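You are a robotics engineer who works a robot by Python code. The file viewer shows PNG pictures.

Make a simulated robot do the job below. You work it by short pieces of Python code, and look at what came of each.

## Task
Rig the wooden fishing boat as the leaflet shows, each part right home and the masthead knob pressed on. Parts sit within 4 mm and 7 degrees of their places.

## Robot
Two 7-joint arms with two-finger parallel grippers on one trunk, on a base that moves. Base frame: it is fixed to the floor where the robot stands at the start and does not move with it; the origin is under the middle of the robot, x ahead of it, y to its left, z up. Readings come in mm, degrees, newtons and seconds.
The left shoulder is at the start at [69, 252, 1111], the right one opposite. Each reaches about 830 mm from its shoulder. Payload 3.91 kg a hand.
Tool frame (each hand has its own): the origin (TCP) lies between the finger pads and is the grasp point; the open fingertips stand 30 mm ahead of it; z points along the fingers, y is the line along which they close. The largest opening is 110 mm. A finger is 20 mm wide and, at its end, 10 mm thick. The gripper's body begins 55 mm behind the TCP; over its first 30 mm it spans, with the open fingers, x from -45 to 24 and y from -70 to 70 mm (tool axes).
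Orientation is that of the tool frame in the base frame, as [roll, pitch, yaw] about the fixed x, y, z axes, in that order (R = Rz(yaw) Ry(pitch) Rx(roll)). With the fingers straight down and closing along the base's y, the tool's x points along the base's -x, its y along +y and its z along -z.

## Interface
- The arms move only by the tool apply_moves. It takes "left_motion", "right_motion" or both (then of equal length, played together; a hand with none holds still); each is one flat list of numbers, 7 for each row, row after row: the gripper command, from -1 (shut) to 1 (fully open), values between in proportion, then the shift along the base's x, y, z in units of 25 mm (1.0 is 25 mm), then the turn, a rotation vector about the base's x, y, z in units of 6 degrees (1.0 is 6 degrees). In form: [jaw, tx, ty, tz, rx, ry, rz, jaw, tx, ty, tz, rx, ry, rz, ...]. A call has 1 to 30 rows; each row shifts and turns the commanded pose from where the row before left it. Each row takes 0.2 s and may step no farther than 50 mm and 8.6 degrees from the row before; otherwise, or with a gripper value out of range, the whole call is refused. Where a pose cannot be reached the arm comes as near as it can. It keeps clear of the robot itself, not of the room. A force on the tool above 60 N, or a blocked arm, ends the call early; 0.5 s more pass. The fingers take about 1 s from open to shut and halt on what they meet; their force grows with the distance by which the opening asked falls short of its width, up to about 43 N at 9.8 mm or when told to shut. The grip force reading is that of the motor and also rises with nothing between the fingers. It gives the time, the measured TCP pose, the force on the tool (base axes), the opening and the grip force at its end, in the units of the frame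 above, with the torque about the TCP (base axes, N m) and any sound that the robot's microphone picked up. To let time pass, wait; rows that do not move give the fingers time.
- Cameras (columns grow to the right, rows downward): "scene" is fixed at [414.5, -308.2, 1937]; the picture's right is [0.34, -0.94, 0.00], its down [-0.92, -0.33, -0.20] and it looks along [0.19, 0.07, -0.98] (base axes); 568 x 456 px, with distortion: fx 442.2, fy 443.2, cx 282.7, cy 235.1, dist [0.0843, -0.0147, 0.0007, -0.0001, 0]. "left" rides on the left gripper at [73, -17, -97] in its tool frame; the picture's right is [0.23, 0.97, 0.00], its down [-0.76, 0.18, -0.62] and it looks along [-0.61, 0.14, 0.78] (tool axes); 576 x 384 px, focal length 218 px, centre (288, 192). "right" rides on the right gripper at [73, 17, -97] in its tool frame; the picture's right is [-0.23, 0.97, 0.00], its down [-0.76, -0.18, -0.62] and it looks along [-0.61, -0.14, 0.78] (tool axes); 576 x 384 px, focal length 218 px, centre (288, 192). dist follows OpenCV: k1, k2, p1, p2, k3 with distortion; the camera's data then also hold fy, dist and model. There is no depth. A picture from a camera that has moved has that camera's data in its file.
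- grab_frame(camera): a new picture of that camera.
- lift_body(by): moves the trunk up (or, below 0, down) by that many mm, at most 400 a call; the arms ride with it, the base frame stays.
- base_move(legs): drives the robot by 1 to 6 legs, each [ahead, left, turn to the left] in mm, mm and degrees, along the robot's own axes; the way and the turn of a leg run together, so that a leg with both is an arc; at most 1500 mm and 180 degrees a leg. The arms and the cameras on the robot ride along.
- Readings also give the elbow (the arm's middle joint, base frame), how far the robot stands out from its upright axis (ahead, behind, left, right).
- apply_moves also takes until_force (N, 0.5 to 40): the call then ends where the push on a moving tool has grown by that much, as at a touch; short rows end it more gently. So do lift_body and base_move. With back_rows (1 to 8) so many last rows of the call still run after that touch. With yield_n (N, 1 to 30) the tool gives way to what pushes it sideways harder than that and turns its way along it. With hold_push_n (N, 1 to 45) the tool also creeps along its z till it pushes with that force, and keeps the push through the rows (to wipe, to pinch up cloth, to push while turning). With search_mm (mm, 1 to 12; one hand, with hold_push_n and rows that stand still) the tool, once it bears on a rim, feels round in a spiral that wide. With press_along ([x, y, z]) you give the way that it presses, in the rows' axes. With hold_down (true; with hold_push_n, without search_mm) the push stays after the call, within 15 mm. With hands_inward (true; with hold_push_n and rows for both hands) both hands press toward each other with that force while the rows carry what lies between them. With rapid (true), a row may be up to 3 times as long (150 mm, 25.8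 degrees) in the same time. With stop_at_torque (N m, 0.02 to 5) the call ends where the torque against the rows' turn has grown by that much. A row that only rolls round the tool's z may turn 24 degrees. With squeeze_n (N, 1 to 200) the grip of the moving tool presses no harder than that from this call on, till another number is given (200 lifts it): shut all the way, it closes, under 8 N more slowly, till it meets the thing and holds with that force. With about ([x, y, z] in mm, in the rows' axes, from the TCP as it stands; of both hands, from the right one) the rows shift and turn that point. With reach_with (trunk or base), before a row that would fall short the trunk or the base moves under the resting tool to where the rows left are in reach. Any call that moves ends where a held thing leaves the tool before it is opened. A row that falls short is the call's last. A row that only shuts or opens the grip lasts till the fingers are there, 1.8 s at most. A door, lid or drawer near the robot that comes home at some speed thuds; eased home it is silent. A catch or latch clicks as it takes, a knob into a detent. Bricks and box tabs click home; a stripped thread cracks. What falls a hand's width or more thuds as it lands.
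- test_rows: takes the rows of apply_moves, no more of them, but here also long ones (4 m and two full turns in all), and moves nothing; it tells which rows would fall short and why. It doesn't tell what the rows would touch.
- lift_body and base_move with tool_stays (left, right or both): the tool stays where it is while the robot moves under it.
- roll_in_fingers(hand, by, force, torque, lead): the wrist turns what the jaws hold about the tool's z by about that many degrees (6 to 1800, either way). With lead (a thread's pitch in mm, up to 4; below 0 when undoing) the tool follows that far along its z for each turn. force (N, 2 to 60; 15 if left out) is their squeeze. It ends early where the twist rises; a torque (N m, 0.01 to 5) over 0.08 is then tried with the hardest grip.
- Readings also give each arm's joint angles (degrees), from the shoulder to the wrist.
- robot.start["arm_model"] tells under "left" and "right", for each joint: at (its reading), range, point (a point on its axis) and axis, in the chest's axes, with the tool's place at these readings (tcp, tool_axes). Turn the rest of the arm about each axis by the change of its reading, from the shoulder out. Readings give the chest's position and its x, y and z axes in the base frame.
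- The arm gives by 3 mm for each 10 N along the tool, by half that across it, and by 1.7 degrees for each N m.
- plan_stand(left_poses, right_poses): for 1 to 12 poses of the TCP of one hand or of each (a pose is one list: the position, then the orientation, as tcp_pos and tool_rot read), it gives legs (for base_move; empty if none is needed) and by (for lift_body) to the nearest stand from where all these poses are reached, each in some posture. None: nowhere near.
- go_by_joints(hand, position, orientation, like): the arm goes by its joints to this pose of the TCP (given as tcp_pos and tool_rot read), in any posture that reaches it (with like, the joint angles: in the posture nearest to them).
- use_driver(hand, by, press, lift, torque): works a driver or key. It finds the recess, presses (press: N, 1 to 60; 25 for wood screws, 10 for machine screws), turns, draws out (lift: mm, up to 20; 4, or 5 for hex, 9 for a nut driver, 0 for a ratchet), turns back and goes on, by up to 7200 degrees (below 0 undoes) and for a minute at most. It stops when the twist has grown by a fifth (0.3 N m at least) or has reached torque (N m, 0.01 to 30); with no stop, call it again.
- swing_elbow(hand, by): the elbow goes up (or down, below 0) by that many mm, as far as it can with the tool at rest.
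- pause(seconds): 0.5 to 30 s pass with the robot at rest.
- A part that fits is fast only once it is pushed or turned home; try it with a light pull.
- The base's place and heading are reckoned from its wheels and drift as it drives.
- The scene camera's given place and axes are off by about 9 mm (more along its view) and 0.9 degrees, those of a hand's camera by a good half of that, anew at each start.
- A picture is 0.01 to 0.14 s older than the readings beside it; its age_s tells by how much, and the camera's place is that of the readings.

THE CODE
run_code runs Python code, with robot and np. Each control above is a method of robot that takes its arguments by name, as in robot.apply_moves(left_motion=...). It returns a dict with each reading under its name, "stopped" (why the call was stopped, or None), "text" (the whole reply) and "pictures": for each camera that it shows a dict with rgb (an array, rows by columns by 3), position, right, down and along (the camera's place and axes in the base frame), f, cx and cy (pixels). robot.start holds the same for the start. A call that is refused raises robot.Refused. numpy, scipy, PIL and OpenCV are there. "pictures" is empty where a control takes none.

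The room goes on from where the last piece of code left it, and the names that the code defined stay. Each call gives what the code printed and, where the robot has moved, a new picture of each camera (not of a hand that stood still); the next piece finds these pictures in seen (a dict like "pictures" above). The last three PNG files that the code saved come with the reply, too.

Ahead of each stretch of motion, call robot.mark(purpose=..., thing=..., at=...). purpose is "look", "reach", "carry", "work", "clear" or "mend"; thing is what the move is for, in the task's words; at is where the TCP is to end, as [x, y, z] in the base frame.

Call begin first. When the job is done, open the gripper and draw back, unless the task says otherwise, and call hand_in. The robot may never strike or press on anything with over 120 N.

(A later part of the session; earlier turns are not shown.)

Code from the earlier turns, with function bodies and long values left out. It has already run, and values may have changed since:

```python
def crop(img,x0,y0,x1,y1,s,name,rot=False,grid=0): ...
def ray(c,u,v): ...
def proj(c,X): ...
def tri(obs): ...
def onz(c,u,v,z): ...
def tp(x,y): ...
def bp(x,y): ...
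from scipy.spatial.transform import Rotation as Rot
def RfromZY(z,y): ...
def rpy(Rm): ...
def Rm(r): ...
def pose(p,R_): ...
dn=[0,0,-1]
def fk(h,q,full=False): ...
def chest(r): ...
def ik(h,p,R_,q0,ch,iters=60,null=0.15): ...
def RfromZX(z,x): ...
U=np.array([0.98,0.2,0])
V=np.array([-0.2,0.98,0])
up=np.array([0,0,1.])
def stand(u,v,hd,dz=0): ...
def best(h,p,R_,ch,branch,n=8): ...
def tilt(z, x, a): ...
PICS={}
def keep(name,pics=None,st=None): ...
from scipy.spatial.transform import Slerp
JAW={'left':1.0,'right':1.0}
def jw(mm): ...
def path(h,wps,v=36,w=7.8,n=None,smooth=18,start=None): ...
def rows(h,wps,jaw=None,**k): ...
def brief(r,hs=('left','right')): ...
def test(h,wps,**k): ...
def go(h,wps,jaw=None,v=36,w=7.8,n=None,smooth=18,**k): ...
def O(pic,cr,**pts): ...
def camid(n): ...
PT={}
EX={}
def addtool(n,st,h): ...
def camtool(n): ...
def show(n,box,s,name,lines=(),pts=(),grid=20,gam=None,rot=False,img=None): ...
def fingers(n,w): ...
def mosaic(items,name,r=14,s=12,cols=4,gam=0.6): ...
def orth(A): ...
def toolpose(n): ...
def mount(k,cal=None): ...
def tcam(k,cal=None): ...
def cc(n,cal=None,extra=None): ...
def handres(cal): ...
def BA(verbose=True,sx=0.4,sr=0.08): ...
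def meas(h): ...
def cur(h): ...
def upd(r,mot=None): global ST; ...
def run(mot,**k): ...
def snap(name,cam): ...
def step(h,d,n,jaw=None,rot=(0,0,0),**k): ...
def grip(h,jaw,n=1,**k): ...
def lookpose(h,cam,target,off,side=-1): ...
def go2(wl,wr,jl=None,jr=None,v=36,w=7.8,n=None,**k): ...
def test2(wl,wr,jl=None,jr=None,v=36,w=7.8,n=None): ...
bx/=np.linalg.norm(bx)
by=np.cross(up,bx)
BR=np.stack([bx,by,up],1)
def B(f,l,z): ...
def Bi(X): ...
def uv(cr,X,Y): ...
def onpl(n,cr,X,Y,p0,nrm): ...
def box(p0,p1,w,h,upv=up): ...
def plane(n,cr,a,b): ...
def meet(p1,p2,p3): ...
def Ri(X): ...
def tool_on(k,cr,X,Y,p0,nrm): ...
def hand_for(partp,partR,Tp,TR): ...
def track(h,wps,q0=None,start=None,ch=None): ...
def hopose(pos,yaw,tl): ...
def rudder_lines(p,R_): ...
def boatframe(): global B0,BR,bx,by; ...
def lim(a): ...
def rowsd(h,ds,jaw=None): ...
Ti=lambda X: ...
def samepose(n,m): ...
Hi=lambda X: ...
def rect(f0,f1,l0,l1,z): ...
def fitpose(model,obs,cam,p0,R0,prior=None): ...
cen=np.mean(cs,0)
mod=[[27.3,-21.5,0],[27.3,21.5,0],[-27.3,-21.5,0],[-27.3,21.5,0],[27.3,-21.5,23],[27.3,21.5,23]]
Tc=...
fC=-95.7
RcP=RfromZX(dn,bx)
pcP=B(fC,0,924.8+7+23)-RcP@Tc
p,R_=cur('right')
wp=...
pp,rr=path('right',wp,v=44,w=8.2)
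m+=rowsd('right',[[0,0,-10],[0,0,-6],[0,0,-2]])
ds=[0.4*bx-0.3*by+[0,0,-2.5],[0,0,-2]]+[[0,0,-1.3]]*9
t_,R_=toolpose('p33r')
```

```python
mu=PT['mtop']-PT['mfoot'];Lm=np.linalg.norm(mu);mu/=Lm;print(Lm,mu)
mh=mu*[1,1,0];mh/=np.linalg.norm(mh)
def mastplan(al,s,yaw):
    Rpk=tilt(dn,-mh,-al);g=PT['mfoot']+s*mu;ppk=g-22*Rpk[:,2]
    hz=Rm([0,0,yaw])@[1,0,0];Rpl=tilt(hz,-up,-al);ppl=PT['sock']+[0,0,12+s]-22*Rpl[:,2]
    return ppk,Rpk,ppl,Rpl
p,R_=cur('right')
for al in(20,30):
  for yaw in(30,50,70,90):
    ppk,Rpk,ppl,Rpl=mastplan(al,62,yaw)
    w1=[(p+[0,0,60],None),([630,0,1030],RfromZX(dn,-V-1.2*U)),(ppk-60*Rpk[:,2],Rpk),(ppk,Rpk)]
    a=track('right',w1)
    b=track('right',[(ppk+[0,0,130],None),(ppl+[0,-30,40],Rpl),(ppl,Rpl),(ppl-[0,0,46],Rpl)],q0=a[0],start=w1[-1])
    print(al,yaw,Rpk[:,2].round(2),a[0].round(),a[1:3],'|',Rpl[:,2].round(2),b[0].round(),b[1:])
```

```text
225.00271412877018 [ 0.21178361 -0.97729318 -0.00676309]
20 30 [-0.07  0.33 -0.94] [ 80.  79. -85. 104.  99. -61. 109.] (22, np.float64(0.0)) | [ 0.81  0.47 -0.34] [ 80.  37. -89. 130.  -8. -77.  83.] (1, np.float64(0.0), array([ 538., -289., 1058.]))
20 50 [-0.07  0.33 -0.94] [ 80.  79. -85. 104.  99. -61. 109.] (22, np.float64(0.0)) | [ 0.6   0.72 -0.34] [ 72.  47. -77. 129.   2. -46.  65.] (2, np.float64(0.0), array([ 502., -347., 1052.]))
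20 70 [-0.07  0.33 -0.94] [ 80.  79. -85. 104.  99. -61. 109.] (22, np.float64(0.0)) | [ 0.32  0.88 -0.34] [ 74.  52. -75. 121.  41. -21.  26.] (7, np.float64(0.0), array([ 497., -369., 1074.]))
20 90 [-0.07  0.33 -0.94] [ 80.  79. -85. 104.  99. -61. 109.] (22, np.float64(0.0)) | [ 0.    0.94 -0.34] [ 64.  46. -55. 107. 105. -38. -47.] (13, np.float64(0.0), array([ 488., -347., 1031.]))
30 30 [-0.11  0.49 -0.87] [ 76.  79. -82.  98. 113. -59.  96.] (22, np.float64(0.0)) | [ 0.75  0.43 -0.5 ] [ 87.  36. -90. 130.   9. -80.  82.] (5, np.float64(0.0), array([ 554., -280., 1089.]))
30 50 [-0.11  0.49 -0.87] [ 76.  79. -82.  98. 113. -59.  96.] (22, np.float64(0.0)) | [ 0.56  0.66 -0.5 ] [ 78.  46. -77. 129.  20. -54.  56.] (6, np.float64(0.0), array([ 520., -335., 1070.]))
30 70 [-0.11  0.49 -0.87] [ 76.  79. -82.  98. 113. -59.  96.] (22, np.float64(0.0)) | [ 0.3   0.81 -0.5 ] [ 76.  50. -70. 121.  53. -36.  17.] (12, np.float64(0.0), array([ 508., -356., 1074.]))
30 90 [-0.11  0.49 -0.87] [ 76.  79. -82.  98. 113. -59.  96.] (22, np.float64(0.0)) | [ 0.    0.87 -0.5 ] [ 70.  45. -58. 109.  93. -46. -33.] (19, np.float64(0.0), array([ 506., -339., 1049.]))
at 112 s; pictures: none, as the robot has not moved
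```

```python
ppk,Rpk,ppl,Rpl=mastplan(30,62,60)
pV2,RV2=lookpose('left',np.array([470,255,1035.]),[651,113,965],20);print(pV2,rpy(RV2),[(pV2+RV2@[0,s*65,30]).round() for s in(1,-1)])
p,R_=cur('right')
w1=[(p+[0,0,65],None),([630,0,1035],RfromZX(dn,-V-1.2*U)),(ppk-45*Rpk[:,2]+[0,0,45],Rpk),(ppk-30*Rpk[:,2],Rpk)]
b=np.array(rows('right',w1,jw(58),v=44,w=8.2)).reshape(-1,7);b[4:,0]=jw(26);N=len(b)
a=np.vstack([np.tile([JAW['left'],0,0,0,0,0,0],(N-13,1)),np.array(rows('left',[([545,300,1040],None),(pV2,RV2)],1.0,n=13)).reshape(-1,7)])
print(N,lim(a),lim(b),(ppk+Rpk@[-10,0,30])[2])
tr=robot.test_rows(left_motion=a.ravel().tolist(),right_motion=b.ravel().tolist())['text'];print(tr)
if tr.startswith('every'):
    robot.mark(purpose="clear",thing="cabin",at=(p+[0,0,65]).tolist())
    grip('right',jw(58))
    robot.mark(purpose="reach",thing="mast",at=ppk.tolist())
    run({'left':a.ravel().tolist(),'right':b.ravel().tolist()})
    snap('p34r','right');snap('p34l','left')
    show('p34r',(200,0,380,240),5,'a.png',fingers('p34r',26)+[[PT['mfoot'],PT['mtop']]],grid=10)
    show('p34l',(220,60,576,200),4,'b.png',pts=[PT['sock']],grid=20)
```

```text
[ 580.43850909  188.80845027 1035.08634053] [180.0, 53.08, 141.88] [array([ 639.,  225., 1017.]), array([ 559.,  123., 1017.])]
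27 True True 826.2668714022058
every row is in reach
t 112.6 stopped None
right [637.8, 208.6, 958.6] [-179.9, 0.2, -82.1] F [-1.3, 0.1, 0.0] T [0.01, 0.01, 0.02] w 58.3 0.1 q [98.9, 4.4, -83.3, 75.9, 78.0, -92.8, -14.0]
>> right joints allow a turn about the tool's z of: [200.0, -150.0]
t 118.8 stopped None
left [581.1, 187.1, 1035.1] [180.0, 53.2, 141.8] F [0.2, -0.1, -0.3] T [0.0, -0.01, 0.0] w 109.6 0.0 q [113.2, 40.2, -103.8, 129.9, 38.0, -43.6, 62.9]
right [638.4, -258.5, 883.0] [179.9, -30.2, 102.2] F [-0.3, -0.1, 0.1] T [-0.02, 0.01, 0.01] w 26.2 0.1 q [69.9, 81.0, -71.4, 97.7, 113.1, -63.8, 95.5]
>> left joints allow a turn about the tool's z of: [310.0, -190.0]
>> right joints allow a turn about the tool's z of: [70.0, -270.0]
at 119 s; pictures: scene, right, left, a.png, b.png
```

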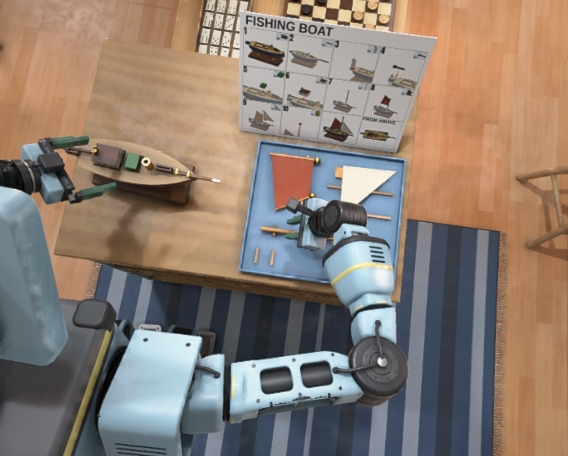

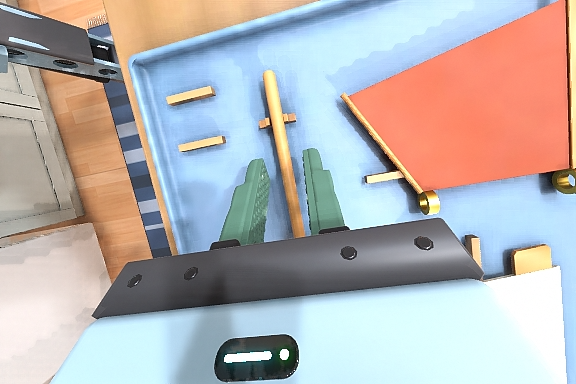

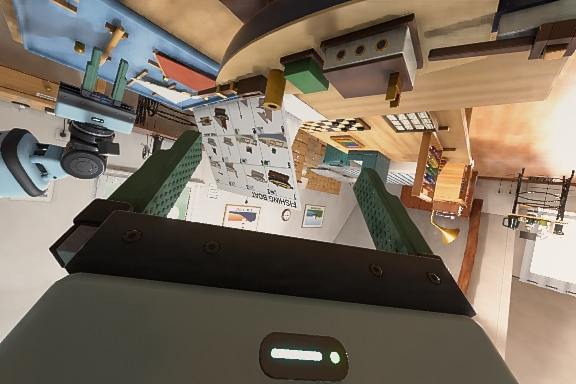

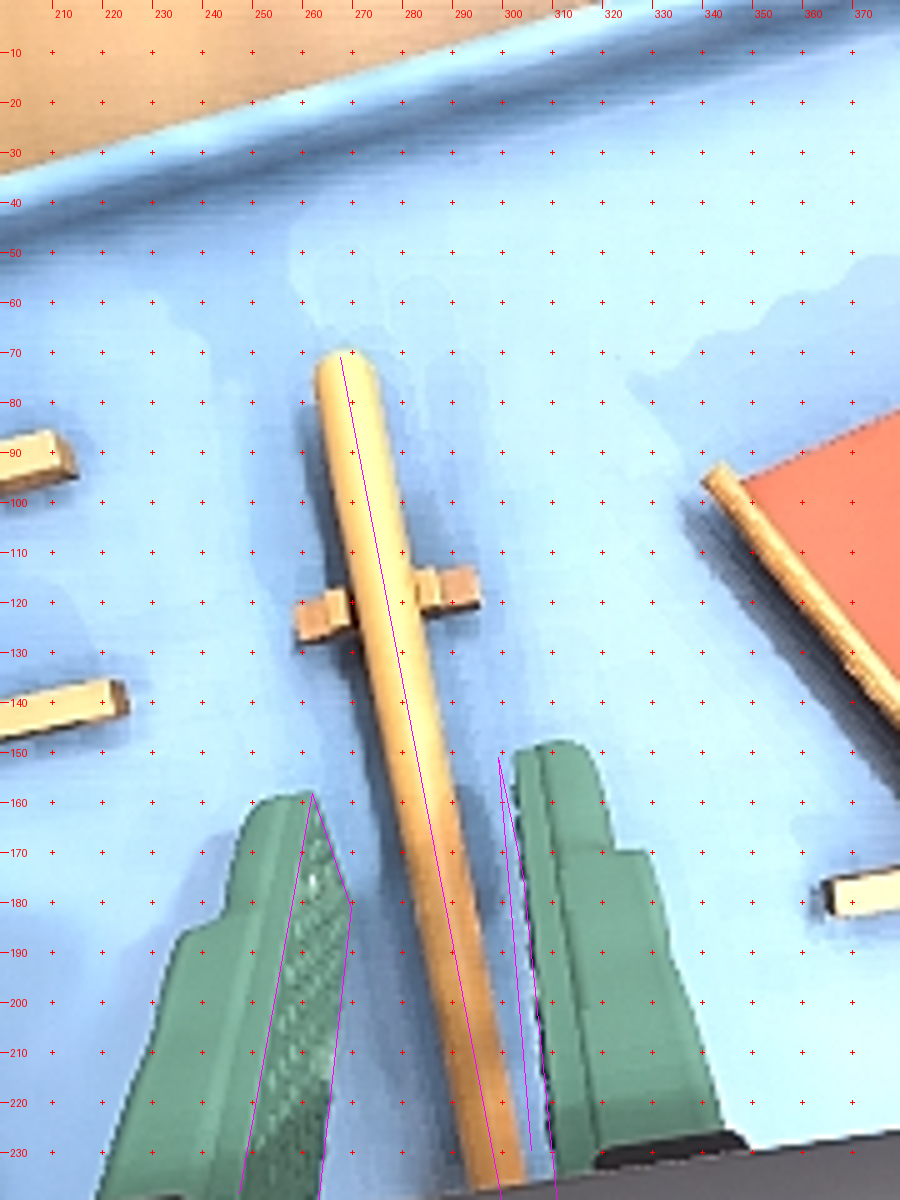

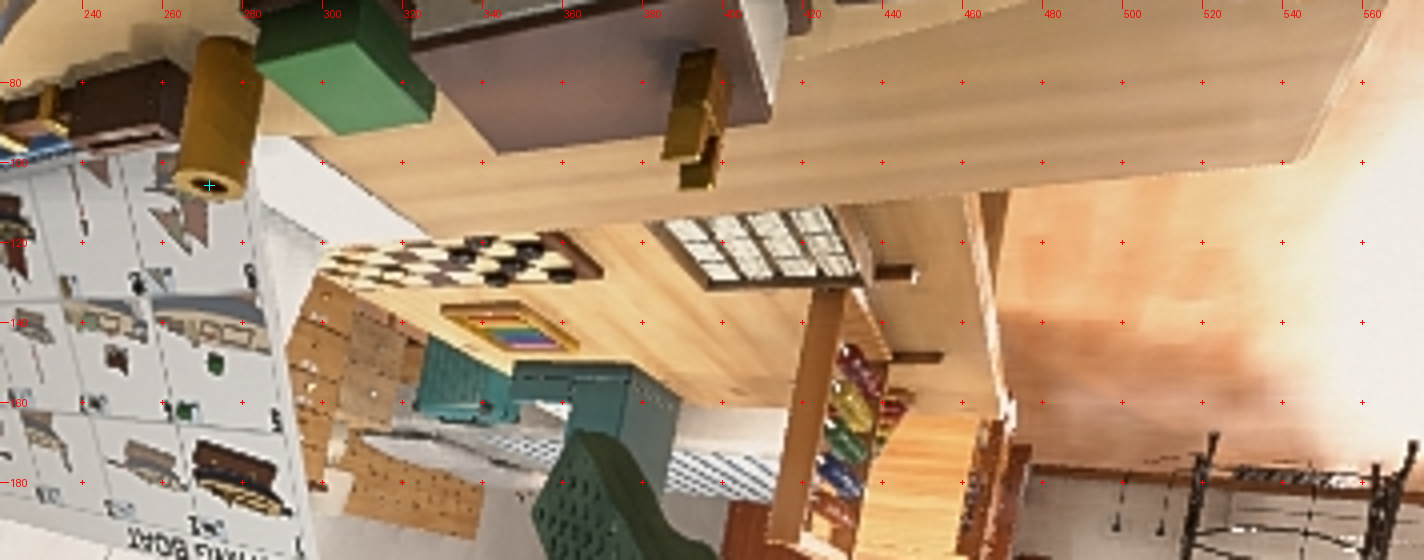

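```python
go('right',[(ppk,Rpk)],v=10,until_force=3)
grip('right',-1,squeeze_n=35)
snap('p35r','right')
t_,R_=toolpose('p35r');Mf=R_.T@(PT['mfoot']-t_);Mt=R_.T@(PT['mtop']-t_);print(Mf,Mt)
show('p35r',(230,50,330,240),6,'a.png',[[PT['mfoot'],PT['mtop']]],grid=10)
show('p34r',(330,0,576,290),5,'b.png',pts=[PT['peak'],PT['boom'],PT['jtack']],grid=10)
```

```text
t 120.4 stopped None
right [633.4, -246.2, 856.5] [179.9, -30.2, 102.3] F [-0.3, 0.1, 0.9] T [-0.02, 0.06, -0.03] w 26.2 0.2 q [67.5, 78.7, -72.4, 97.6, 111.3, -60.2, 96.0]
>> right joints allow a turn about the tool's z of: [70.0, -270.0]
t 121.5 stopped None
right [633.2, -246.2, 856.5] [-180.0, -30.2, 102.2] F [-1.8, -0.9, 1.1] T [-0.01, 0.05, -0.01] w 8.1 33.3 q [67.6, 78.7, -72.4, 97.5, 111.3, -60.3, 96.1]
>> right joints allow a turn about the tool's z of: [70.0, -270.0]
[53.50705186 -0.30070339 51.78548431] [-141.70096468   -0.39283098  -60.10751438]
at 122 s; pictures: scene, right, a.png, b.png
```

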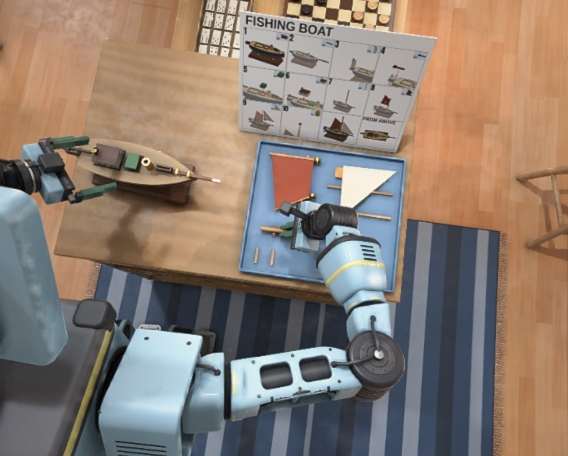

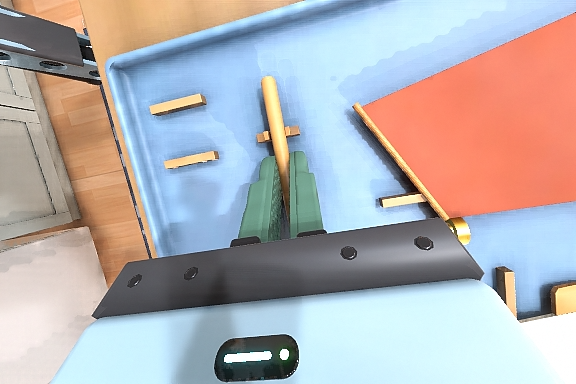

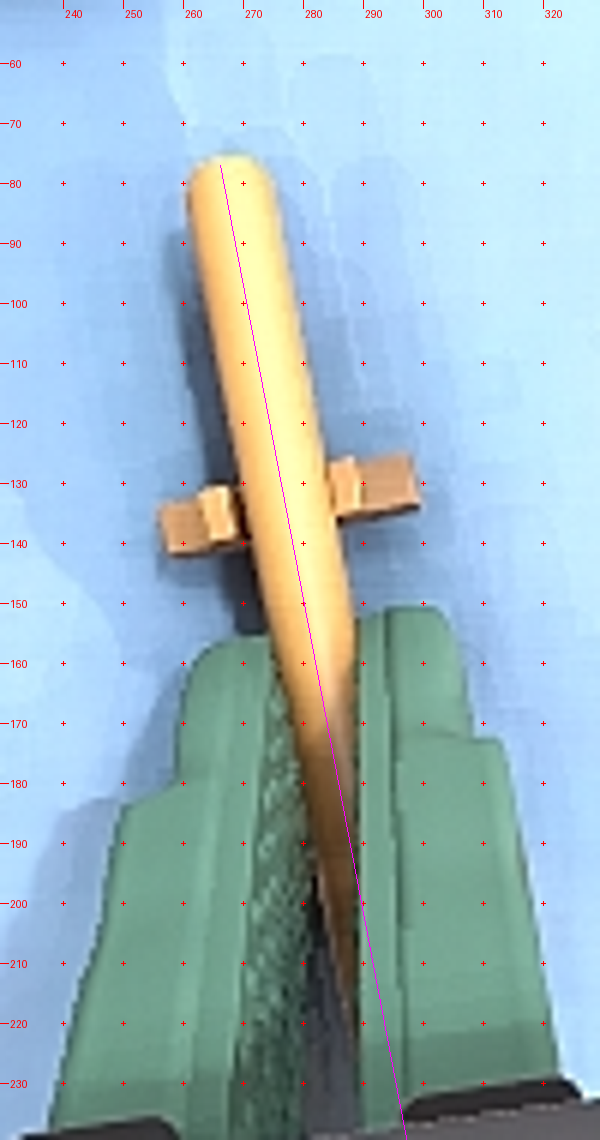

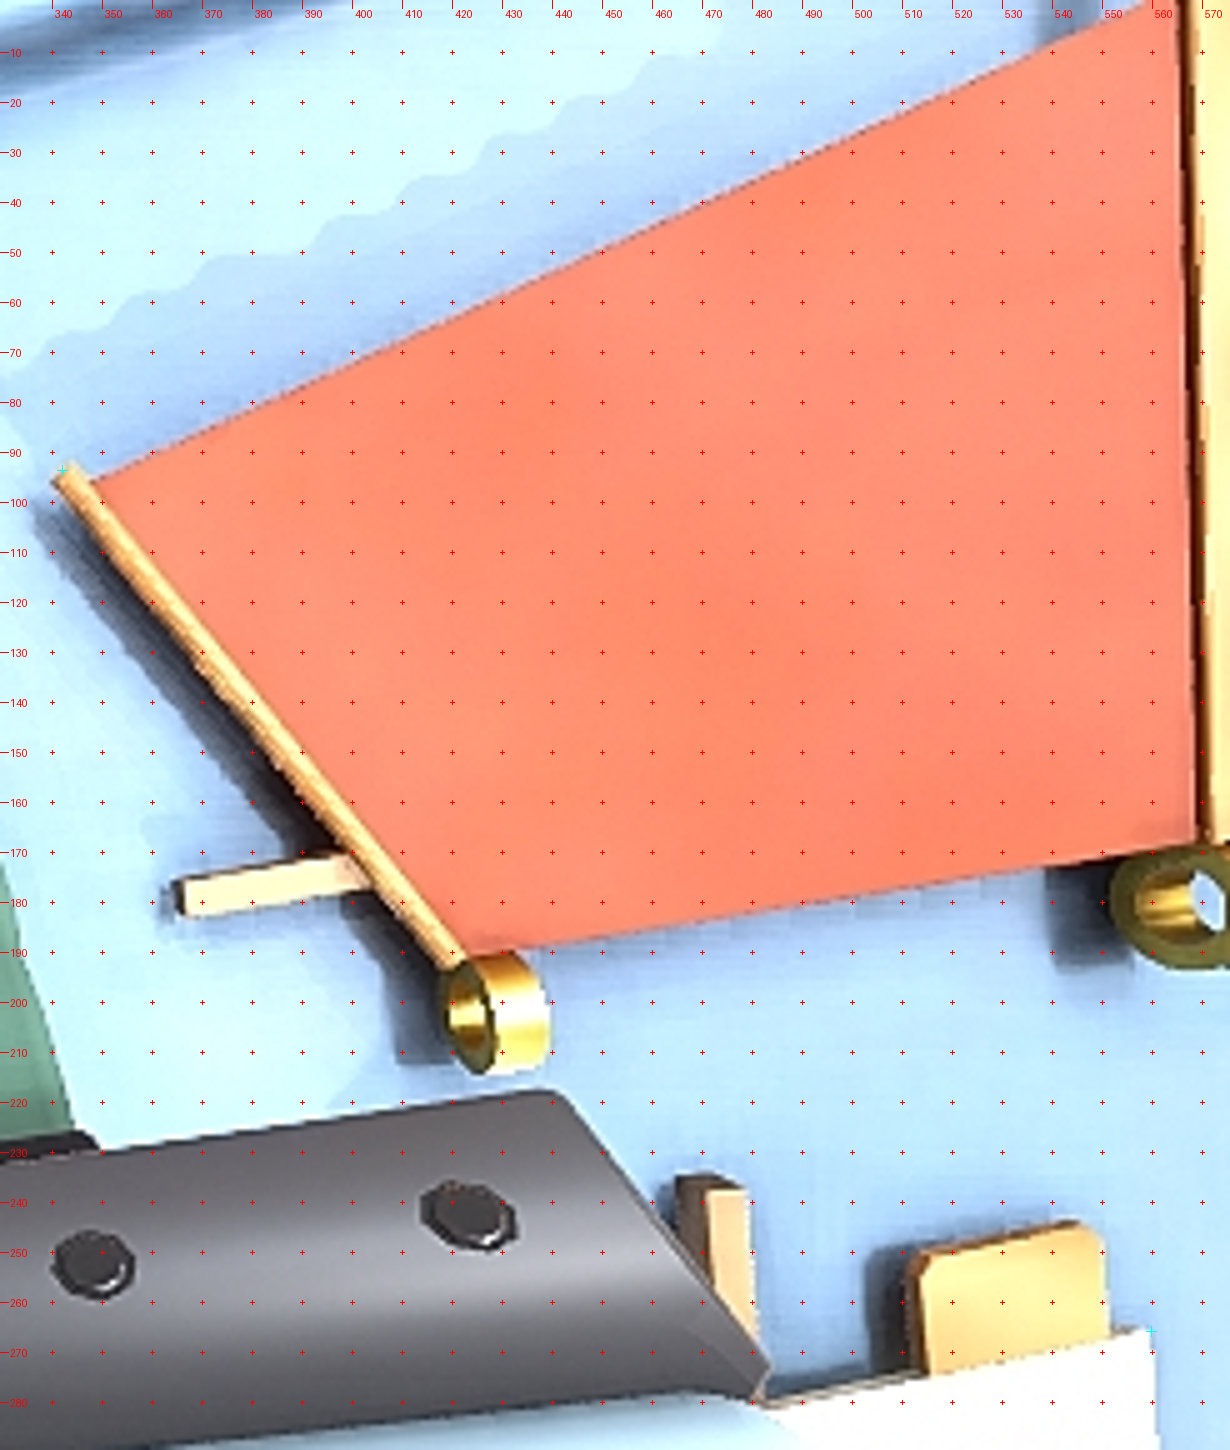

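```python
Mf[1]=0.6;Mt[1]=0;Mu=(Mt-Mf)/np.linalg.norm(Mt-Mf)
def align(Rguess,v_tool,v_world):
    a=Rguess@v_tool;ax_=np.cross(a,v_world);return Rot.from_rotvec(ax_/np.linalg.norm(ax_)*np.arcsin(np.linalg.norm(ax_))).as_matrix()@Rguess
Rpl=align(Rpl,Mu,up);ppl=PT['sock']+[0,0,10]-Rpl@Mf;print(ppl)
p,R_=cur('right')
Rq=Slerp([0,1],Rot.from_matrix([R_,Rpl]))
wp=[(p+[0,0,70],None),([665,-160,1040],Rq(0.45).as_matrix()),(ppl+[10,-50,35],Rpl),(ppl+[0,0,14],Rpl),(ppl,Rpl)]
pp,rr=path('right',wp,v=32,smooth=10)
for a,b in zip(pp,rr.as_matrix()):print(a.round(),(a+b@Mf).round(),(a+b@Mt).round())
print(track('right',wp))
b=rows('right',wp,v=32,smooth=10);N=len(b)//7;a=[jw(30),0,0,0,0,0,0]*N
print(robot.test_rows(left_motion=a+[jw(30),0,0,0,0,0,0]*2,right_motion=b+rowsd('right',[[0,0,-24]]*2))['text'])
```

```text
[ 642.48297654   97.64247505 1036.07479467]
[ 634. -246.  857.] [ 619. -175.  839.] [ 666. -395.  838.]
[ 634. -246.  868.] [ 619. -175.  850.] [ 666. -395.  849.]
[ 634. -246.  894.] [ 619. -175.  876.] [ 666. -395.  875.]
[ 634. -245.  923.] [ 620. -174.  905.] [ 667. -394.  904.]
[ 637. -237.  939.] [ 618. -168.  918.] [ 684. -383.  925.]
[ 641. -227.  951.] [ 618. -160.  928.] [ 701. -369.  945.]
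[ 644. -218.  964.] [ 618. -153.  937.] [ 717. -353.  966.]
[ 648. -208.  977.] [ 618. -147.  946.] [ 732. -336.  989.]
[ 651. -199.  989.] [ 619. -140.  955.] [ 745. -319. 1012.]
[ 655. -189. 1002.] [ 621. -134.  964.] [ 756. -300. 1035.]
[ 658. -179. 1015.] [ 624. -128.  972.] [ 765. -280. 1059.]
[ 661. -170. 1027.] [ 627. -123.  981.] [ 772. -260. 1084.]
[ 664. -159. 1039.] [ 631. -116.  988.] [ 777. -238. 1107.]
[ 664. -141. 1043.] [ 631. -102.  989.] [ 776. -210. 1123.]
[ 663. -122. 1046.] [632. -86. 988.] [ 772. -179. 1138.]
[ 662. -103. 1048.] [634. -71. 988.] [ 766. -149. 1152.]
[ 660.  -85. 1051.] [636. -55. 987.] [ 758. -120. 1165.]
[ 659.  -66. 1054.] [638. -39. 988.] [ 749.  -90. 1177.]
[ 658.  -47. 1057.] [641. -23. 988.] [ 737.  -62. 1188.]
[ 657.  -28. 1060.] [645.  -7. 989.] [ 724.  -34. 1198.]
[ 656.   -9. 1063.] [649.  10. 991.] [ 710.   -8. 1207.]
[ 655.   10. 1065.] [653.  28. 993.] [ 694.   18. 1214.]
[ 654.   29. 1068.] [657.  46. 996.] [ 678.   42. 1220.]
[ 652.   49. 1069.] [661.  66. 997.] [ 661.   66. 1222.]
[ 647.   77. 1059.] [656.  93. 987.] [ 656.   93. 1212.]
[ 643.   95. 1045.] [652. 111. 973.] [ 652.  111. 1198.]
[ 642.   98. 1036.] [651. 114. 964.] [ 651.  114. 1189.]
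(array([ 76.55226985,  47.62895239, -65.52723012, 127.8304068 ,
        40.84521351, -49.23096995,  35.39633988]), 12, np.float64(0.0), array([ 514., -345., 1075.]))
every row is in reach
at 122 s; pictures: scene
```

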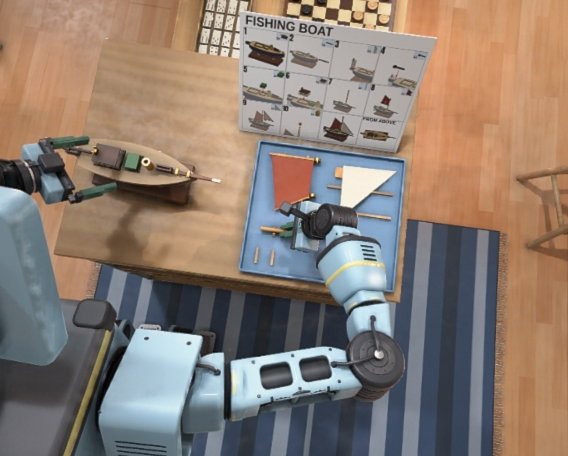

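```python
robot.mark(purpose="carry",thing="mast",at=(ppl-[0,0,44]).tolist())
run({'left':[jw(30),0,0,0,0,0,0]*N,'right':b})
snap('p36r','right');snap('p36l','left');snap('p36s','scene');samepose('p36l','p34l')
def circ(c,r,nrm=up,n=24):
    a=np.cross(nrm,[0.3,0.9,0.1]);a/=np.linalg.norm(a);b_=np.cross(nrm,a)
    return [np.array(c)+r*(np.cos(t)*a+np.sin(t)*b_) for t in np.linspace(0,2*np.pi,n+1)]
t_,R_=toolpose('p36r');mf,mt=t_+R_@Mf,t_+R_@Mt;print(Bi(mf),Bi(mt))
ls=[[mf,mt],circ(mf,4.8),circ(PT['sock'],5.3),circ(PT['sock'],10)]
show('p36r',(235,35,305,125),12,'a.png',ls,grid=5)
show('p36l',(235,80,305,250),7,'b.png',ls,grid=10)
show('p36s',(60,100,200,200),8,'c.png',[[mf,mt]],grid=10)
```

```text
t 127.1 stopped None
left [580.8, 186.6, 1035.8] [179.7, 53.2, 141.6] F [0.0, 0.6, 0.2] T [-0.01, -0.01, -0.03] w 29.9 0.0 q [113.3, 40.2, -103.7, 130.0, 38.2, -43.7, 62.8]
right [643.2, 99.5, 1034.5] [179.7, 60.1, -120.1] F [0.3, -0.6, -0.1] T [0.03, 0.0, 0.04] w 8.1 33.0 q [81.8, 48.5, -71.5, 127.4, 39.9, -46.7, 39.4]
>> left joints allow a turn about the tool's z of: [310.0, -190.0]
>> right joints allow a turn about the tool's z of: [200.0, -300.0]
[-1.50e+00  5.00e-01  9.63e+02] [  -1.2    1.8 1188. ]
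at 127 s; pictures: scene, right, left, a.png, b.png, c.png
```

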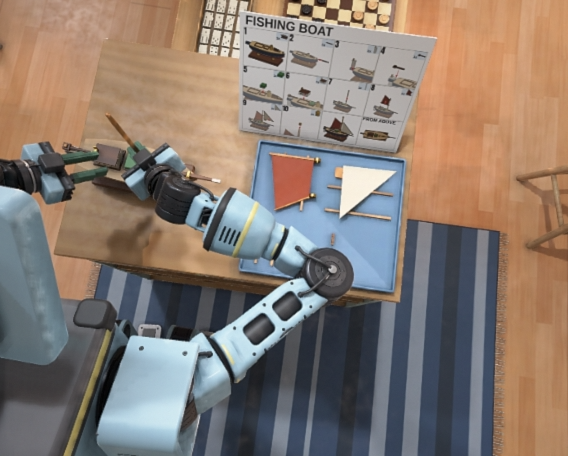

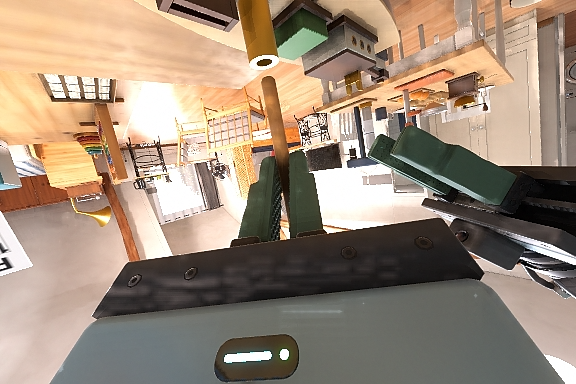

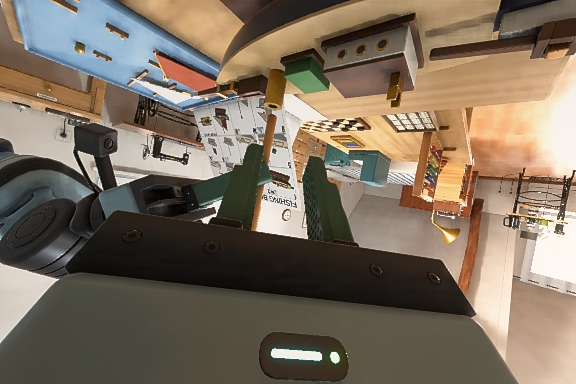

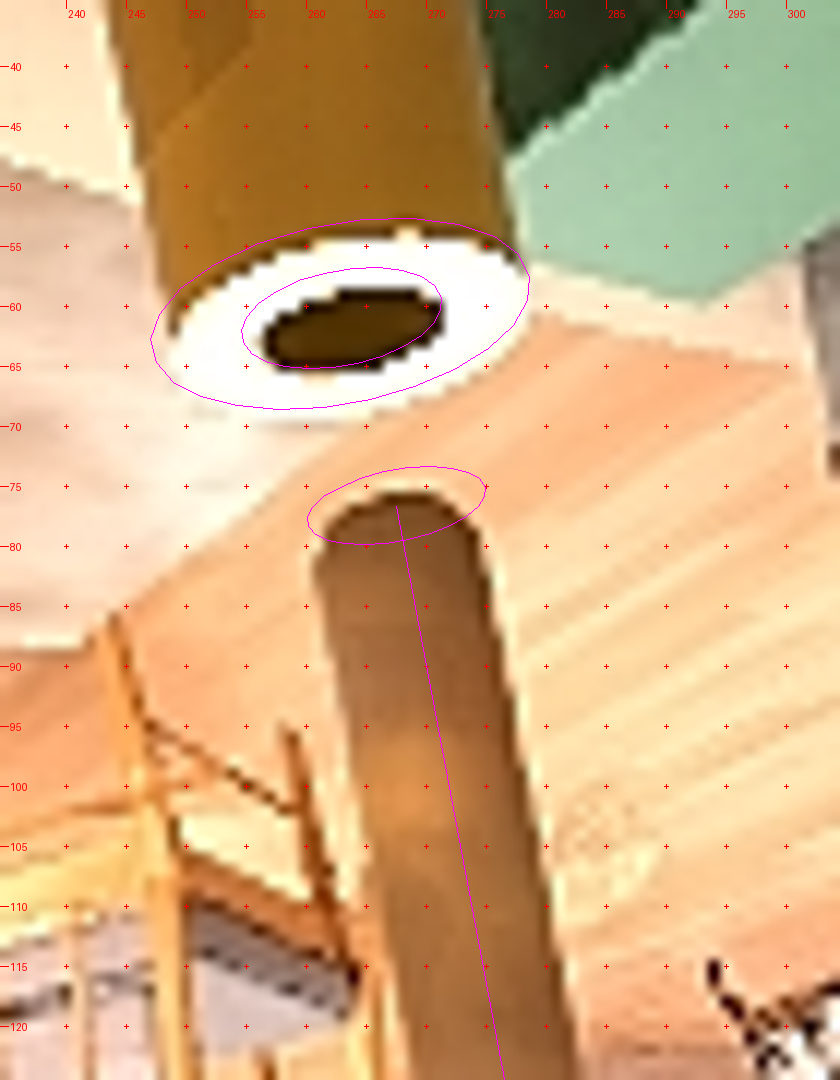

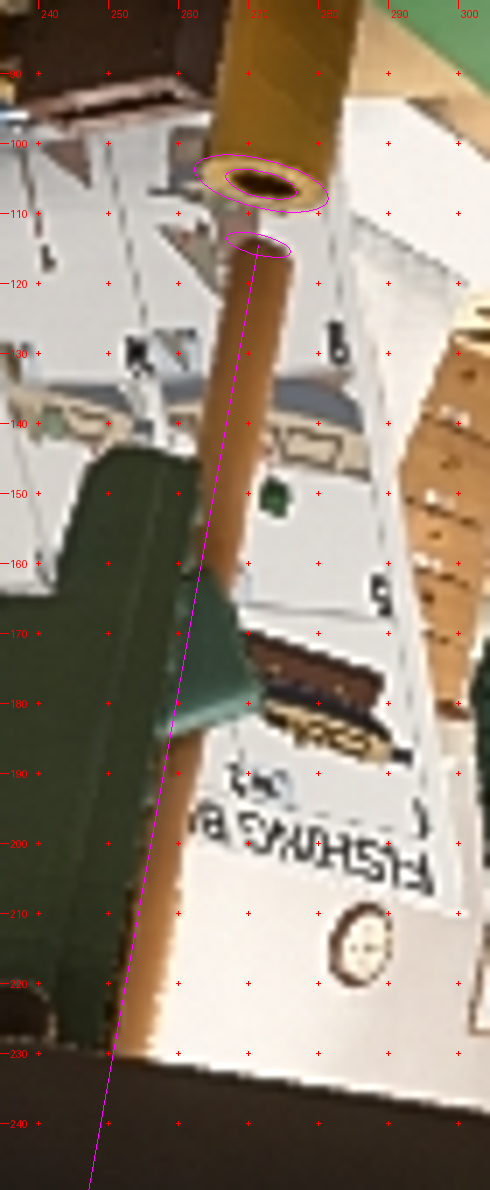

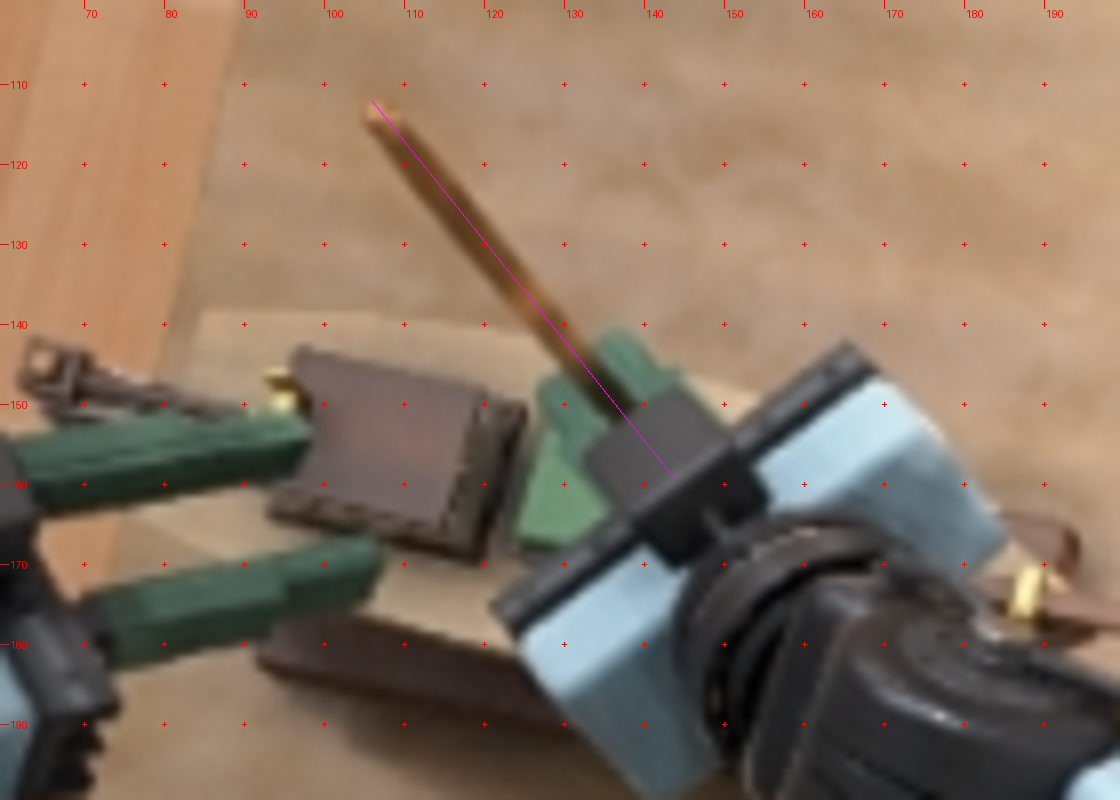

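```python
def edges(n,row,c0,c1):
    a=PICS[n]['rgb'][row,c0:c1].astype(float);g=np.linalg.norm(np.diff(a,axis=0),axis=1);return g.round()
EX['p36l']=np.zeros(6)
pr_=plane('p36r',(235,35,12),(403.5,600),(495.5,1050));pl2=plane('p36l',(235,80,7),(260.5,270),(226.5,500))
sk=tri([(cc('p36r'),*uv((235,35,12),353,330)),(cc('p36l'),*uv((235,80,7),265,186))]);print(Bi(sk[0]),sk[1])
for z in(954,965,1000):print(Bi(meet(pr_,pl2,([0,0,z],up))))
# offsets per view
for n,cr,q,pl_ in(('p36r',(235,35,12),(353,330),pr_),('p36l',(235,80,7),(265,186),pl2)):
    X=onpl(n,cr,*q,[0,0,953.9],up);print(n,Bi(X),'dist',round((X-pl_[0])@pl_[1],2),(BR.T@pl_[1]).round(2))
print(tri([(cc('p36s'),*uv((60,100,8),374,109))]+[(cc('p36s'),*uv((60,100,8),374,109))]) if 0 else Bi(onpl('p36s',(60,100,8),374,109,[0,0,1189],up)))
```

```text
[-7.000e-01  5.000e-01  9.542e+02] [[0.0, -0.1], [0.0, 0.0]]
[ -1.3   1.4 954. ]
[ -1.7   1.6 965. ]
[  -2.8    2.2 1000. ]
p36r [ -1.2   1.  953.9] dist -0.24 [0.71 0.7  0.01]
p36l [-2.000e-01  9.000e-01  9.539e+02] dist 1.15 [ 0.71 -0.7   0.03]
[ 3.000e-01 -3.000e-01  1.189e+03]
at 127 s; pictures: none, as the robot has not moved
```

```python
robot.mark(purpose="work",thing="mast",at=(cur('right')[0]-[0,0,44]).tolist())
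step('right',0.9*bx-1.25*by+[0,0,-7],3,until_force=3)
snap('p37r','right');snap('p37l','left');samepose('p37l','p36l')
show('p37r',(240,50,300,110),14,'a.png',grid=5)
show('p37l',(250,90,295,140),17,'b.png',grid=5)
```

```text
t 128.1 stopped None
right [641.2, 98.7, 1028.1] [179.6, 60.1, -120.2] F [-0.1, 0.2, 0.1] T [-0.01, 0.02, 0.0] w 8.1 32.6 q [80.7, 48.6, -71.6, 127.3, 38.8, -46.2, 39.5]
>> right joints allow a turn about the tool's z of: [200.0, -300.0]
at 128 s; pictures: scene, right, a.png, b.png
```

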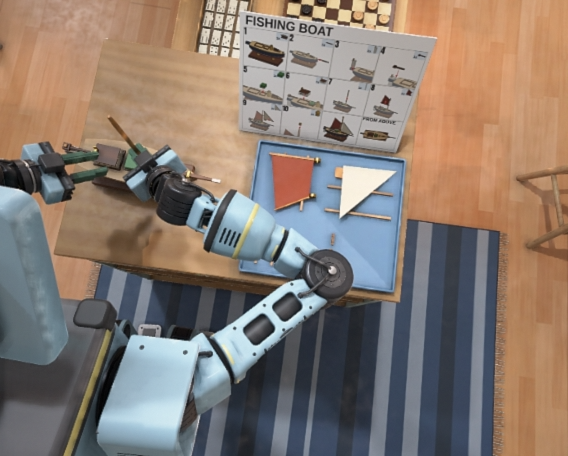

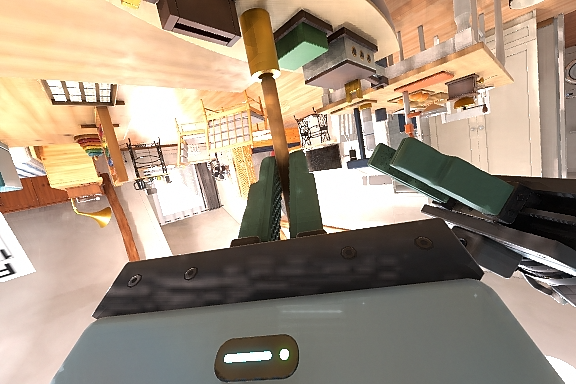

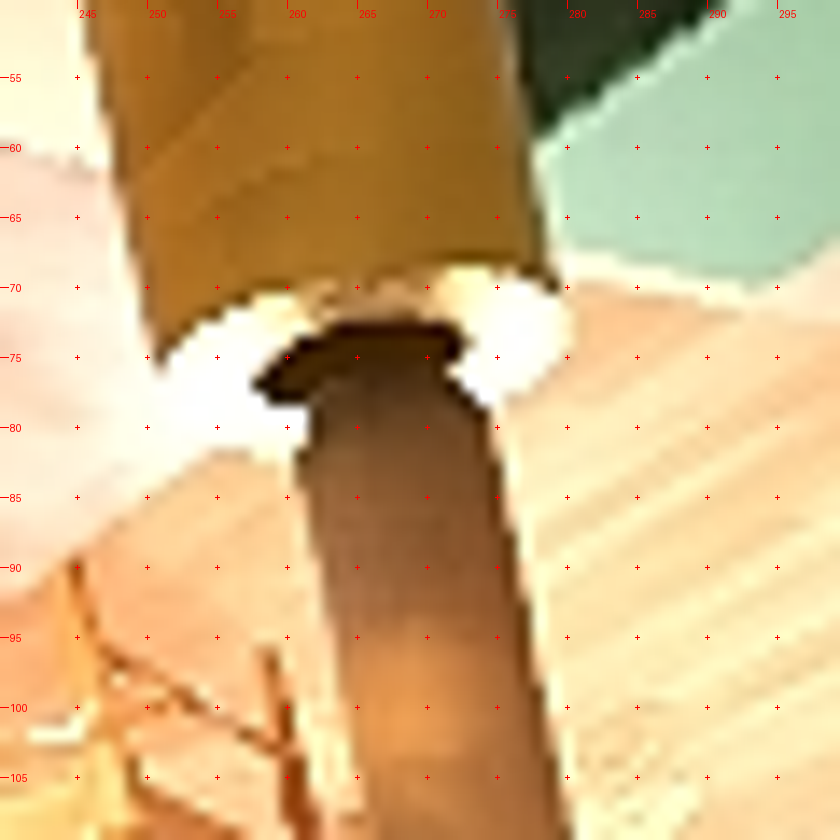

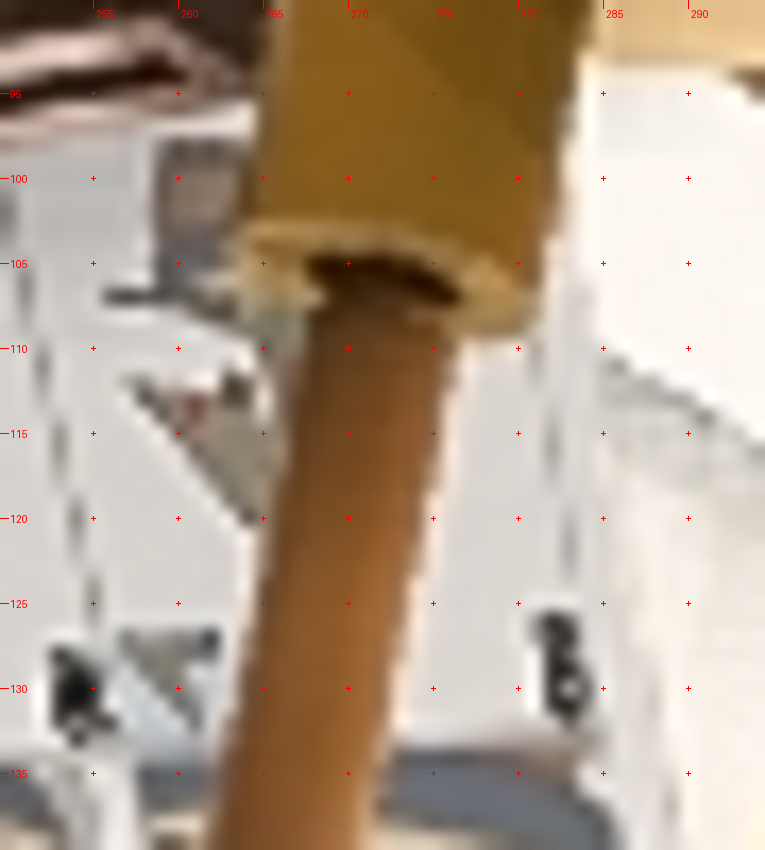

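```python
ds=[1.0*bx+0.1*by+[0,0,-0.3]]+[[0,0,-1.2]]*6+[[0,0,-2.6]]*10+[[0,0,-1.4]]*12
r=run({'right':rowsd('right',ds)},until_force=6)
snap('p38r','right');snap('p38l','left');samepose('p38l','p36l')
t_,R_=toolpose('p38r');mf,mt=t_+R_@Mf,t_+R_@Mt;print(Bi(mf),Bi(mt))
show('p38r',(230,50,320,190),7,'a.png',[[mf,mt]],grid=10)
show('p38l',(235,80,305,250),6,'b.png',[[mf,mt]],grid=10)
```

```text
t 133.1 stopped stopped in row 22 (right hand): the force on the tool changed by as much as was asked; the commanded pose now lies on the row's line, as far along as the tool got
right [641.9, 97.2, 992.3] [180.0, 60.4, -119.7] F [-1.2, 0.5, 0.6] T [0.07, 0.0, 0.01] w 8.1 32.6 q [75.5, 48.5, -72.4, 125.3, 33.5, -42.4, 38.9]
>> right joints allow a turn about the tool's z of: [200.0, -300.0]
>> stopped in row 22 (right hand): the force on the tool changed by as much as was asked; the commanded pose now lies on the row's line, as far along as the tool got
[-3.000e-01  3.000e-01  9.202e+02] [8.0000e-01 1.0000e-01 1.1452e+03]
at 133 s; pictures: scene, right, a.png, b.png
```

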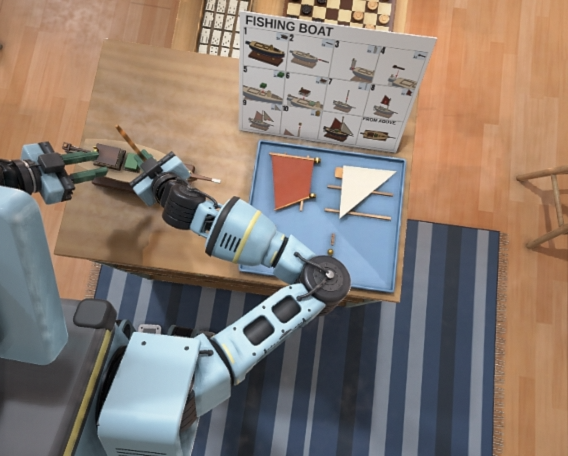

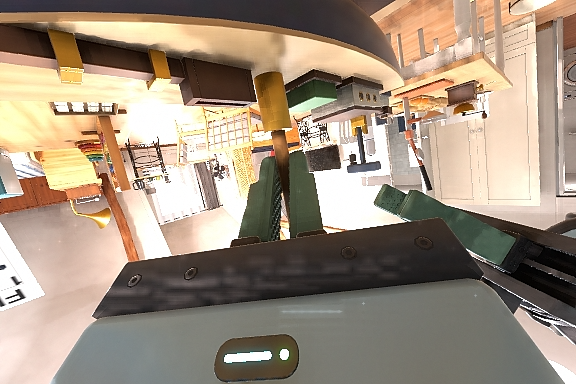

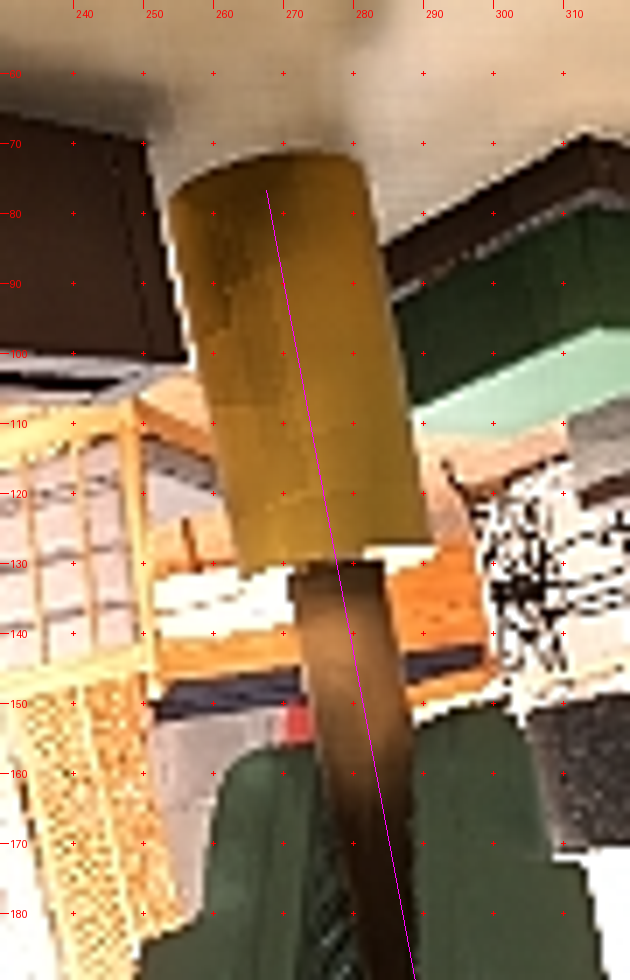

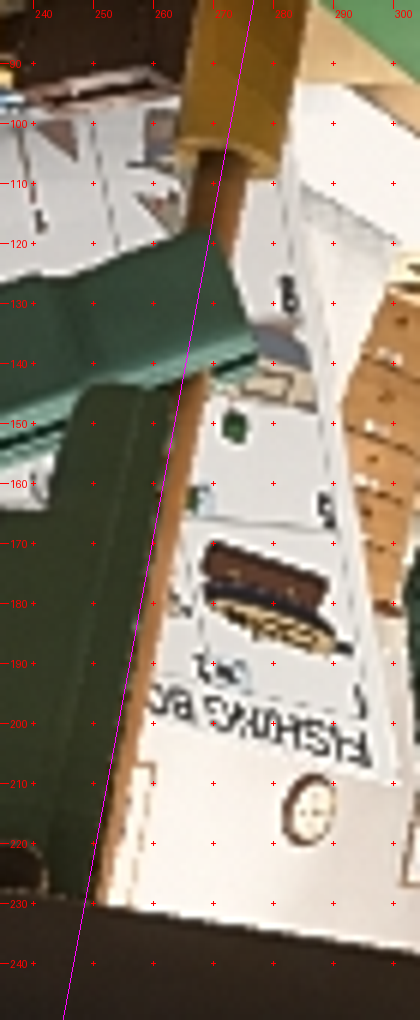

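```python
O('p34r',(330,0,5),sPk=(97,482),sTh=(464,957),sTa=(1197,842),rgU=(471,1015),rgL=(1192,905),jtack=(1150,1329),rC=(185,897),rA1=(727,1190))
O('p3',(230,30,6),sCl=(901,922),sPk=(1254,260),sTh=(707,330),rgU=(659,303),rgL=(436,755))
O('p11r',(0,20,6.5),sPk=(963,888),sTh=(124,298),sCl=(268,1202))
O('p1_l',(0,0,4.5),sPk=(372,277),sTh=(210,334),sTa=(280,529),sCl=(504,572))
O('p1_r',(90,40,6),sPk=(1078,610),sTh=(921,745),sTa=(985,917),sCl=(1221,875))
O('p36r',(235,35,12),sock=(353,330));O('p34l',(235,80,7),sock=(265,186))
BA(['sPk','sTh','sTa','sCl','rgU','rgL','peak','boom','jtack','jhead','jclew','sock','knob'])
su=PT['sTh']-PT['sTa'];su/=np.linalg.norm(su);sf=PT['sTa']-PT['sCl'];sf-=su*(sf@su);sf/=np.linalg.norm(sf);sp=np.cross(su,sf);SR=np.stack([sf,sp,su],1);print(SR.T)
for k in('sPk','sTh','sTa','sCl','rgU','rgL','peak','boom','rC'):print(k,(SR.T@(PT[k]-PT['sTa'])).round(1))
show('p34r',(400,165,470,230),12,'a.png',grid=5)
show('p34r',(520,150,576,210),12,'b.png',grid=5)
show('p4',(150,225,210,262),14,'c.png',grid=5)
```

```text
r [ 0.88 -1.94 -9.36 -0.04  0.51 -0.56] +- [0.17 0.31 0.37 0.07 0.05 0.05]
l [ 1.77  0.32 -6.91  0.07  0.41 -0.04] +- [0.16 0.3  0.38 0.08 0.06 0.05]
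s [-11.52   1.31   6.04  -0.19   0.63  -0.46] +- [3.64 4.77 1.02 0.25 0.18 0.05]
d [0.49 2.28 0.16] +- [0.81 0.72 0.11]
g [  9.58  29.61   0.67  23.59 -64.03  45.79  25.16] +- [0.1  0.41 0.13 0.38 0.45 0.3  0.17]
hand res 1.3 cost 159 ex {'p11r': [0.8, 0.0, -0.0, 0.0, -0.0, -0.0]}
jhead [ 885.8 -452.1  828. ] [0.8 0.4 1. ] {}
jtack [ 852.7 -317.4  828.8] [0.5 0.4 0.7] {}
knob [ 622.7 -360.2  836.2] [0.3 0.5 0.6] {}
peak [ 675.2 -189.6  834.6] [0.4 0.4 0.7] {}
boom [ 812.5 -125.4  838.4] [0.6 0.5 0.7] {}
jclew [ 708.2 -352.8  847. ] [1.1 0.9 1.8] {}
sock [651.3 113.8 954. ] [0.2 0.3 0.4] {}
sPk [ 680.  -191.2  834.8] [0.3 0.3 0.7] {}
sTh [ 740.6 -261.   835.3] [0.4 0.3 0.7] {'p1_l': 0.8, 'p1_r': 1.0}
sTa [ 834.  -240.8  838.3] [1.4 0.4 1.4] {}
rgU [ 742.7 -270.6  834.4] [0.5 0.4 1. ] {}
rgL [ 836.7 -249.8  836.7] [1.  0.4 1.1] {'p3': 1.0}
sCl [ 809.1 -134.2  838.5] [0.6 0.5 0.7] {'p1_r': 1.0}
[[ 0.21140029 -0.97739778 -0.00186853]
 [-0.03043391 -0.0084933   0.9995007 ]
 [-0.97692563 -0.21123787 -0.03154153]]
sPk [-81.    0.7 140.1]
sTh [-0.   0.  95.7]
sTa [0. 0. 0.]
sCl [-109.4   -0.     1.8]
rgU [ 9.8 -0.8 95.7]
rgL [ 9.4 -1.7 -0.7]
peak [-83.6   0.7 144.4]
boom [-117.3   -0.3   -3.4]
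rC [-15.6  -3.3 134.8]
at 133 s; pictures: a.png, b.png, c.png
```

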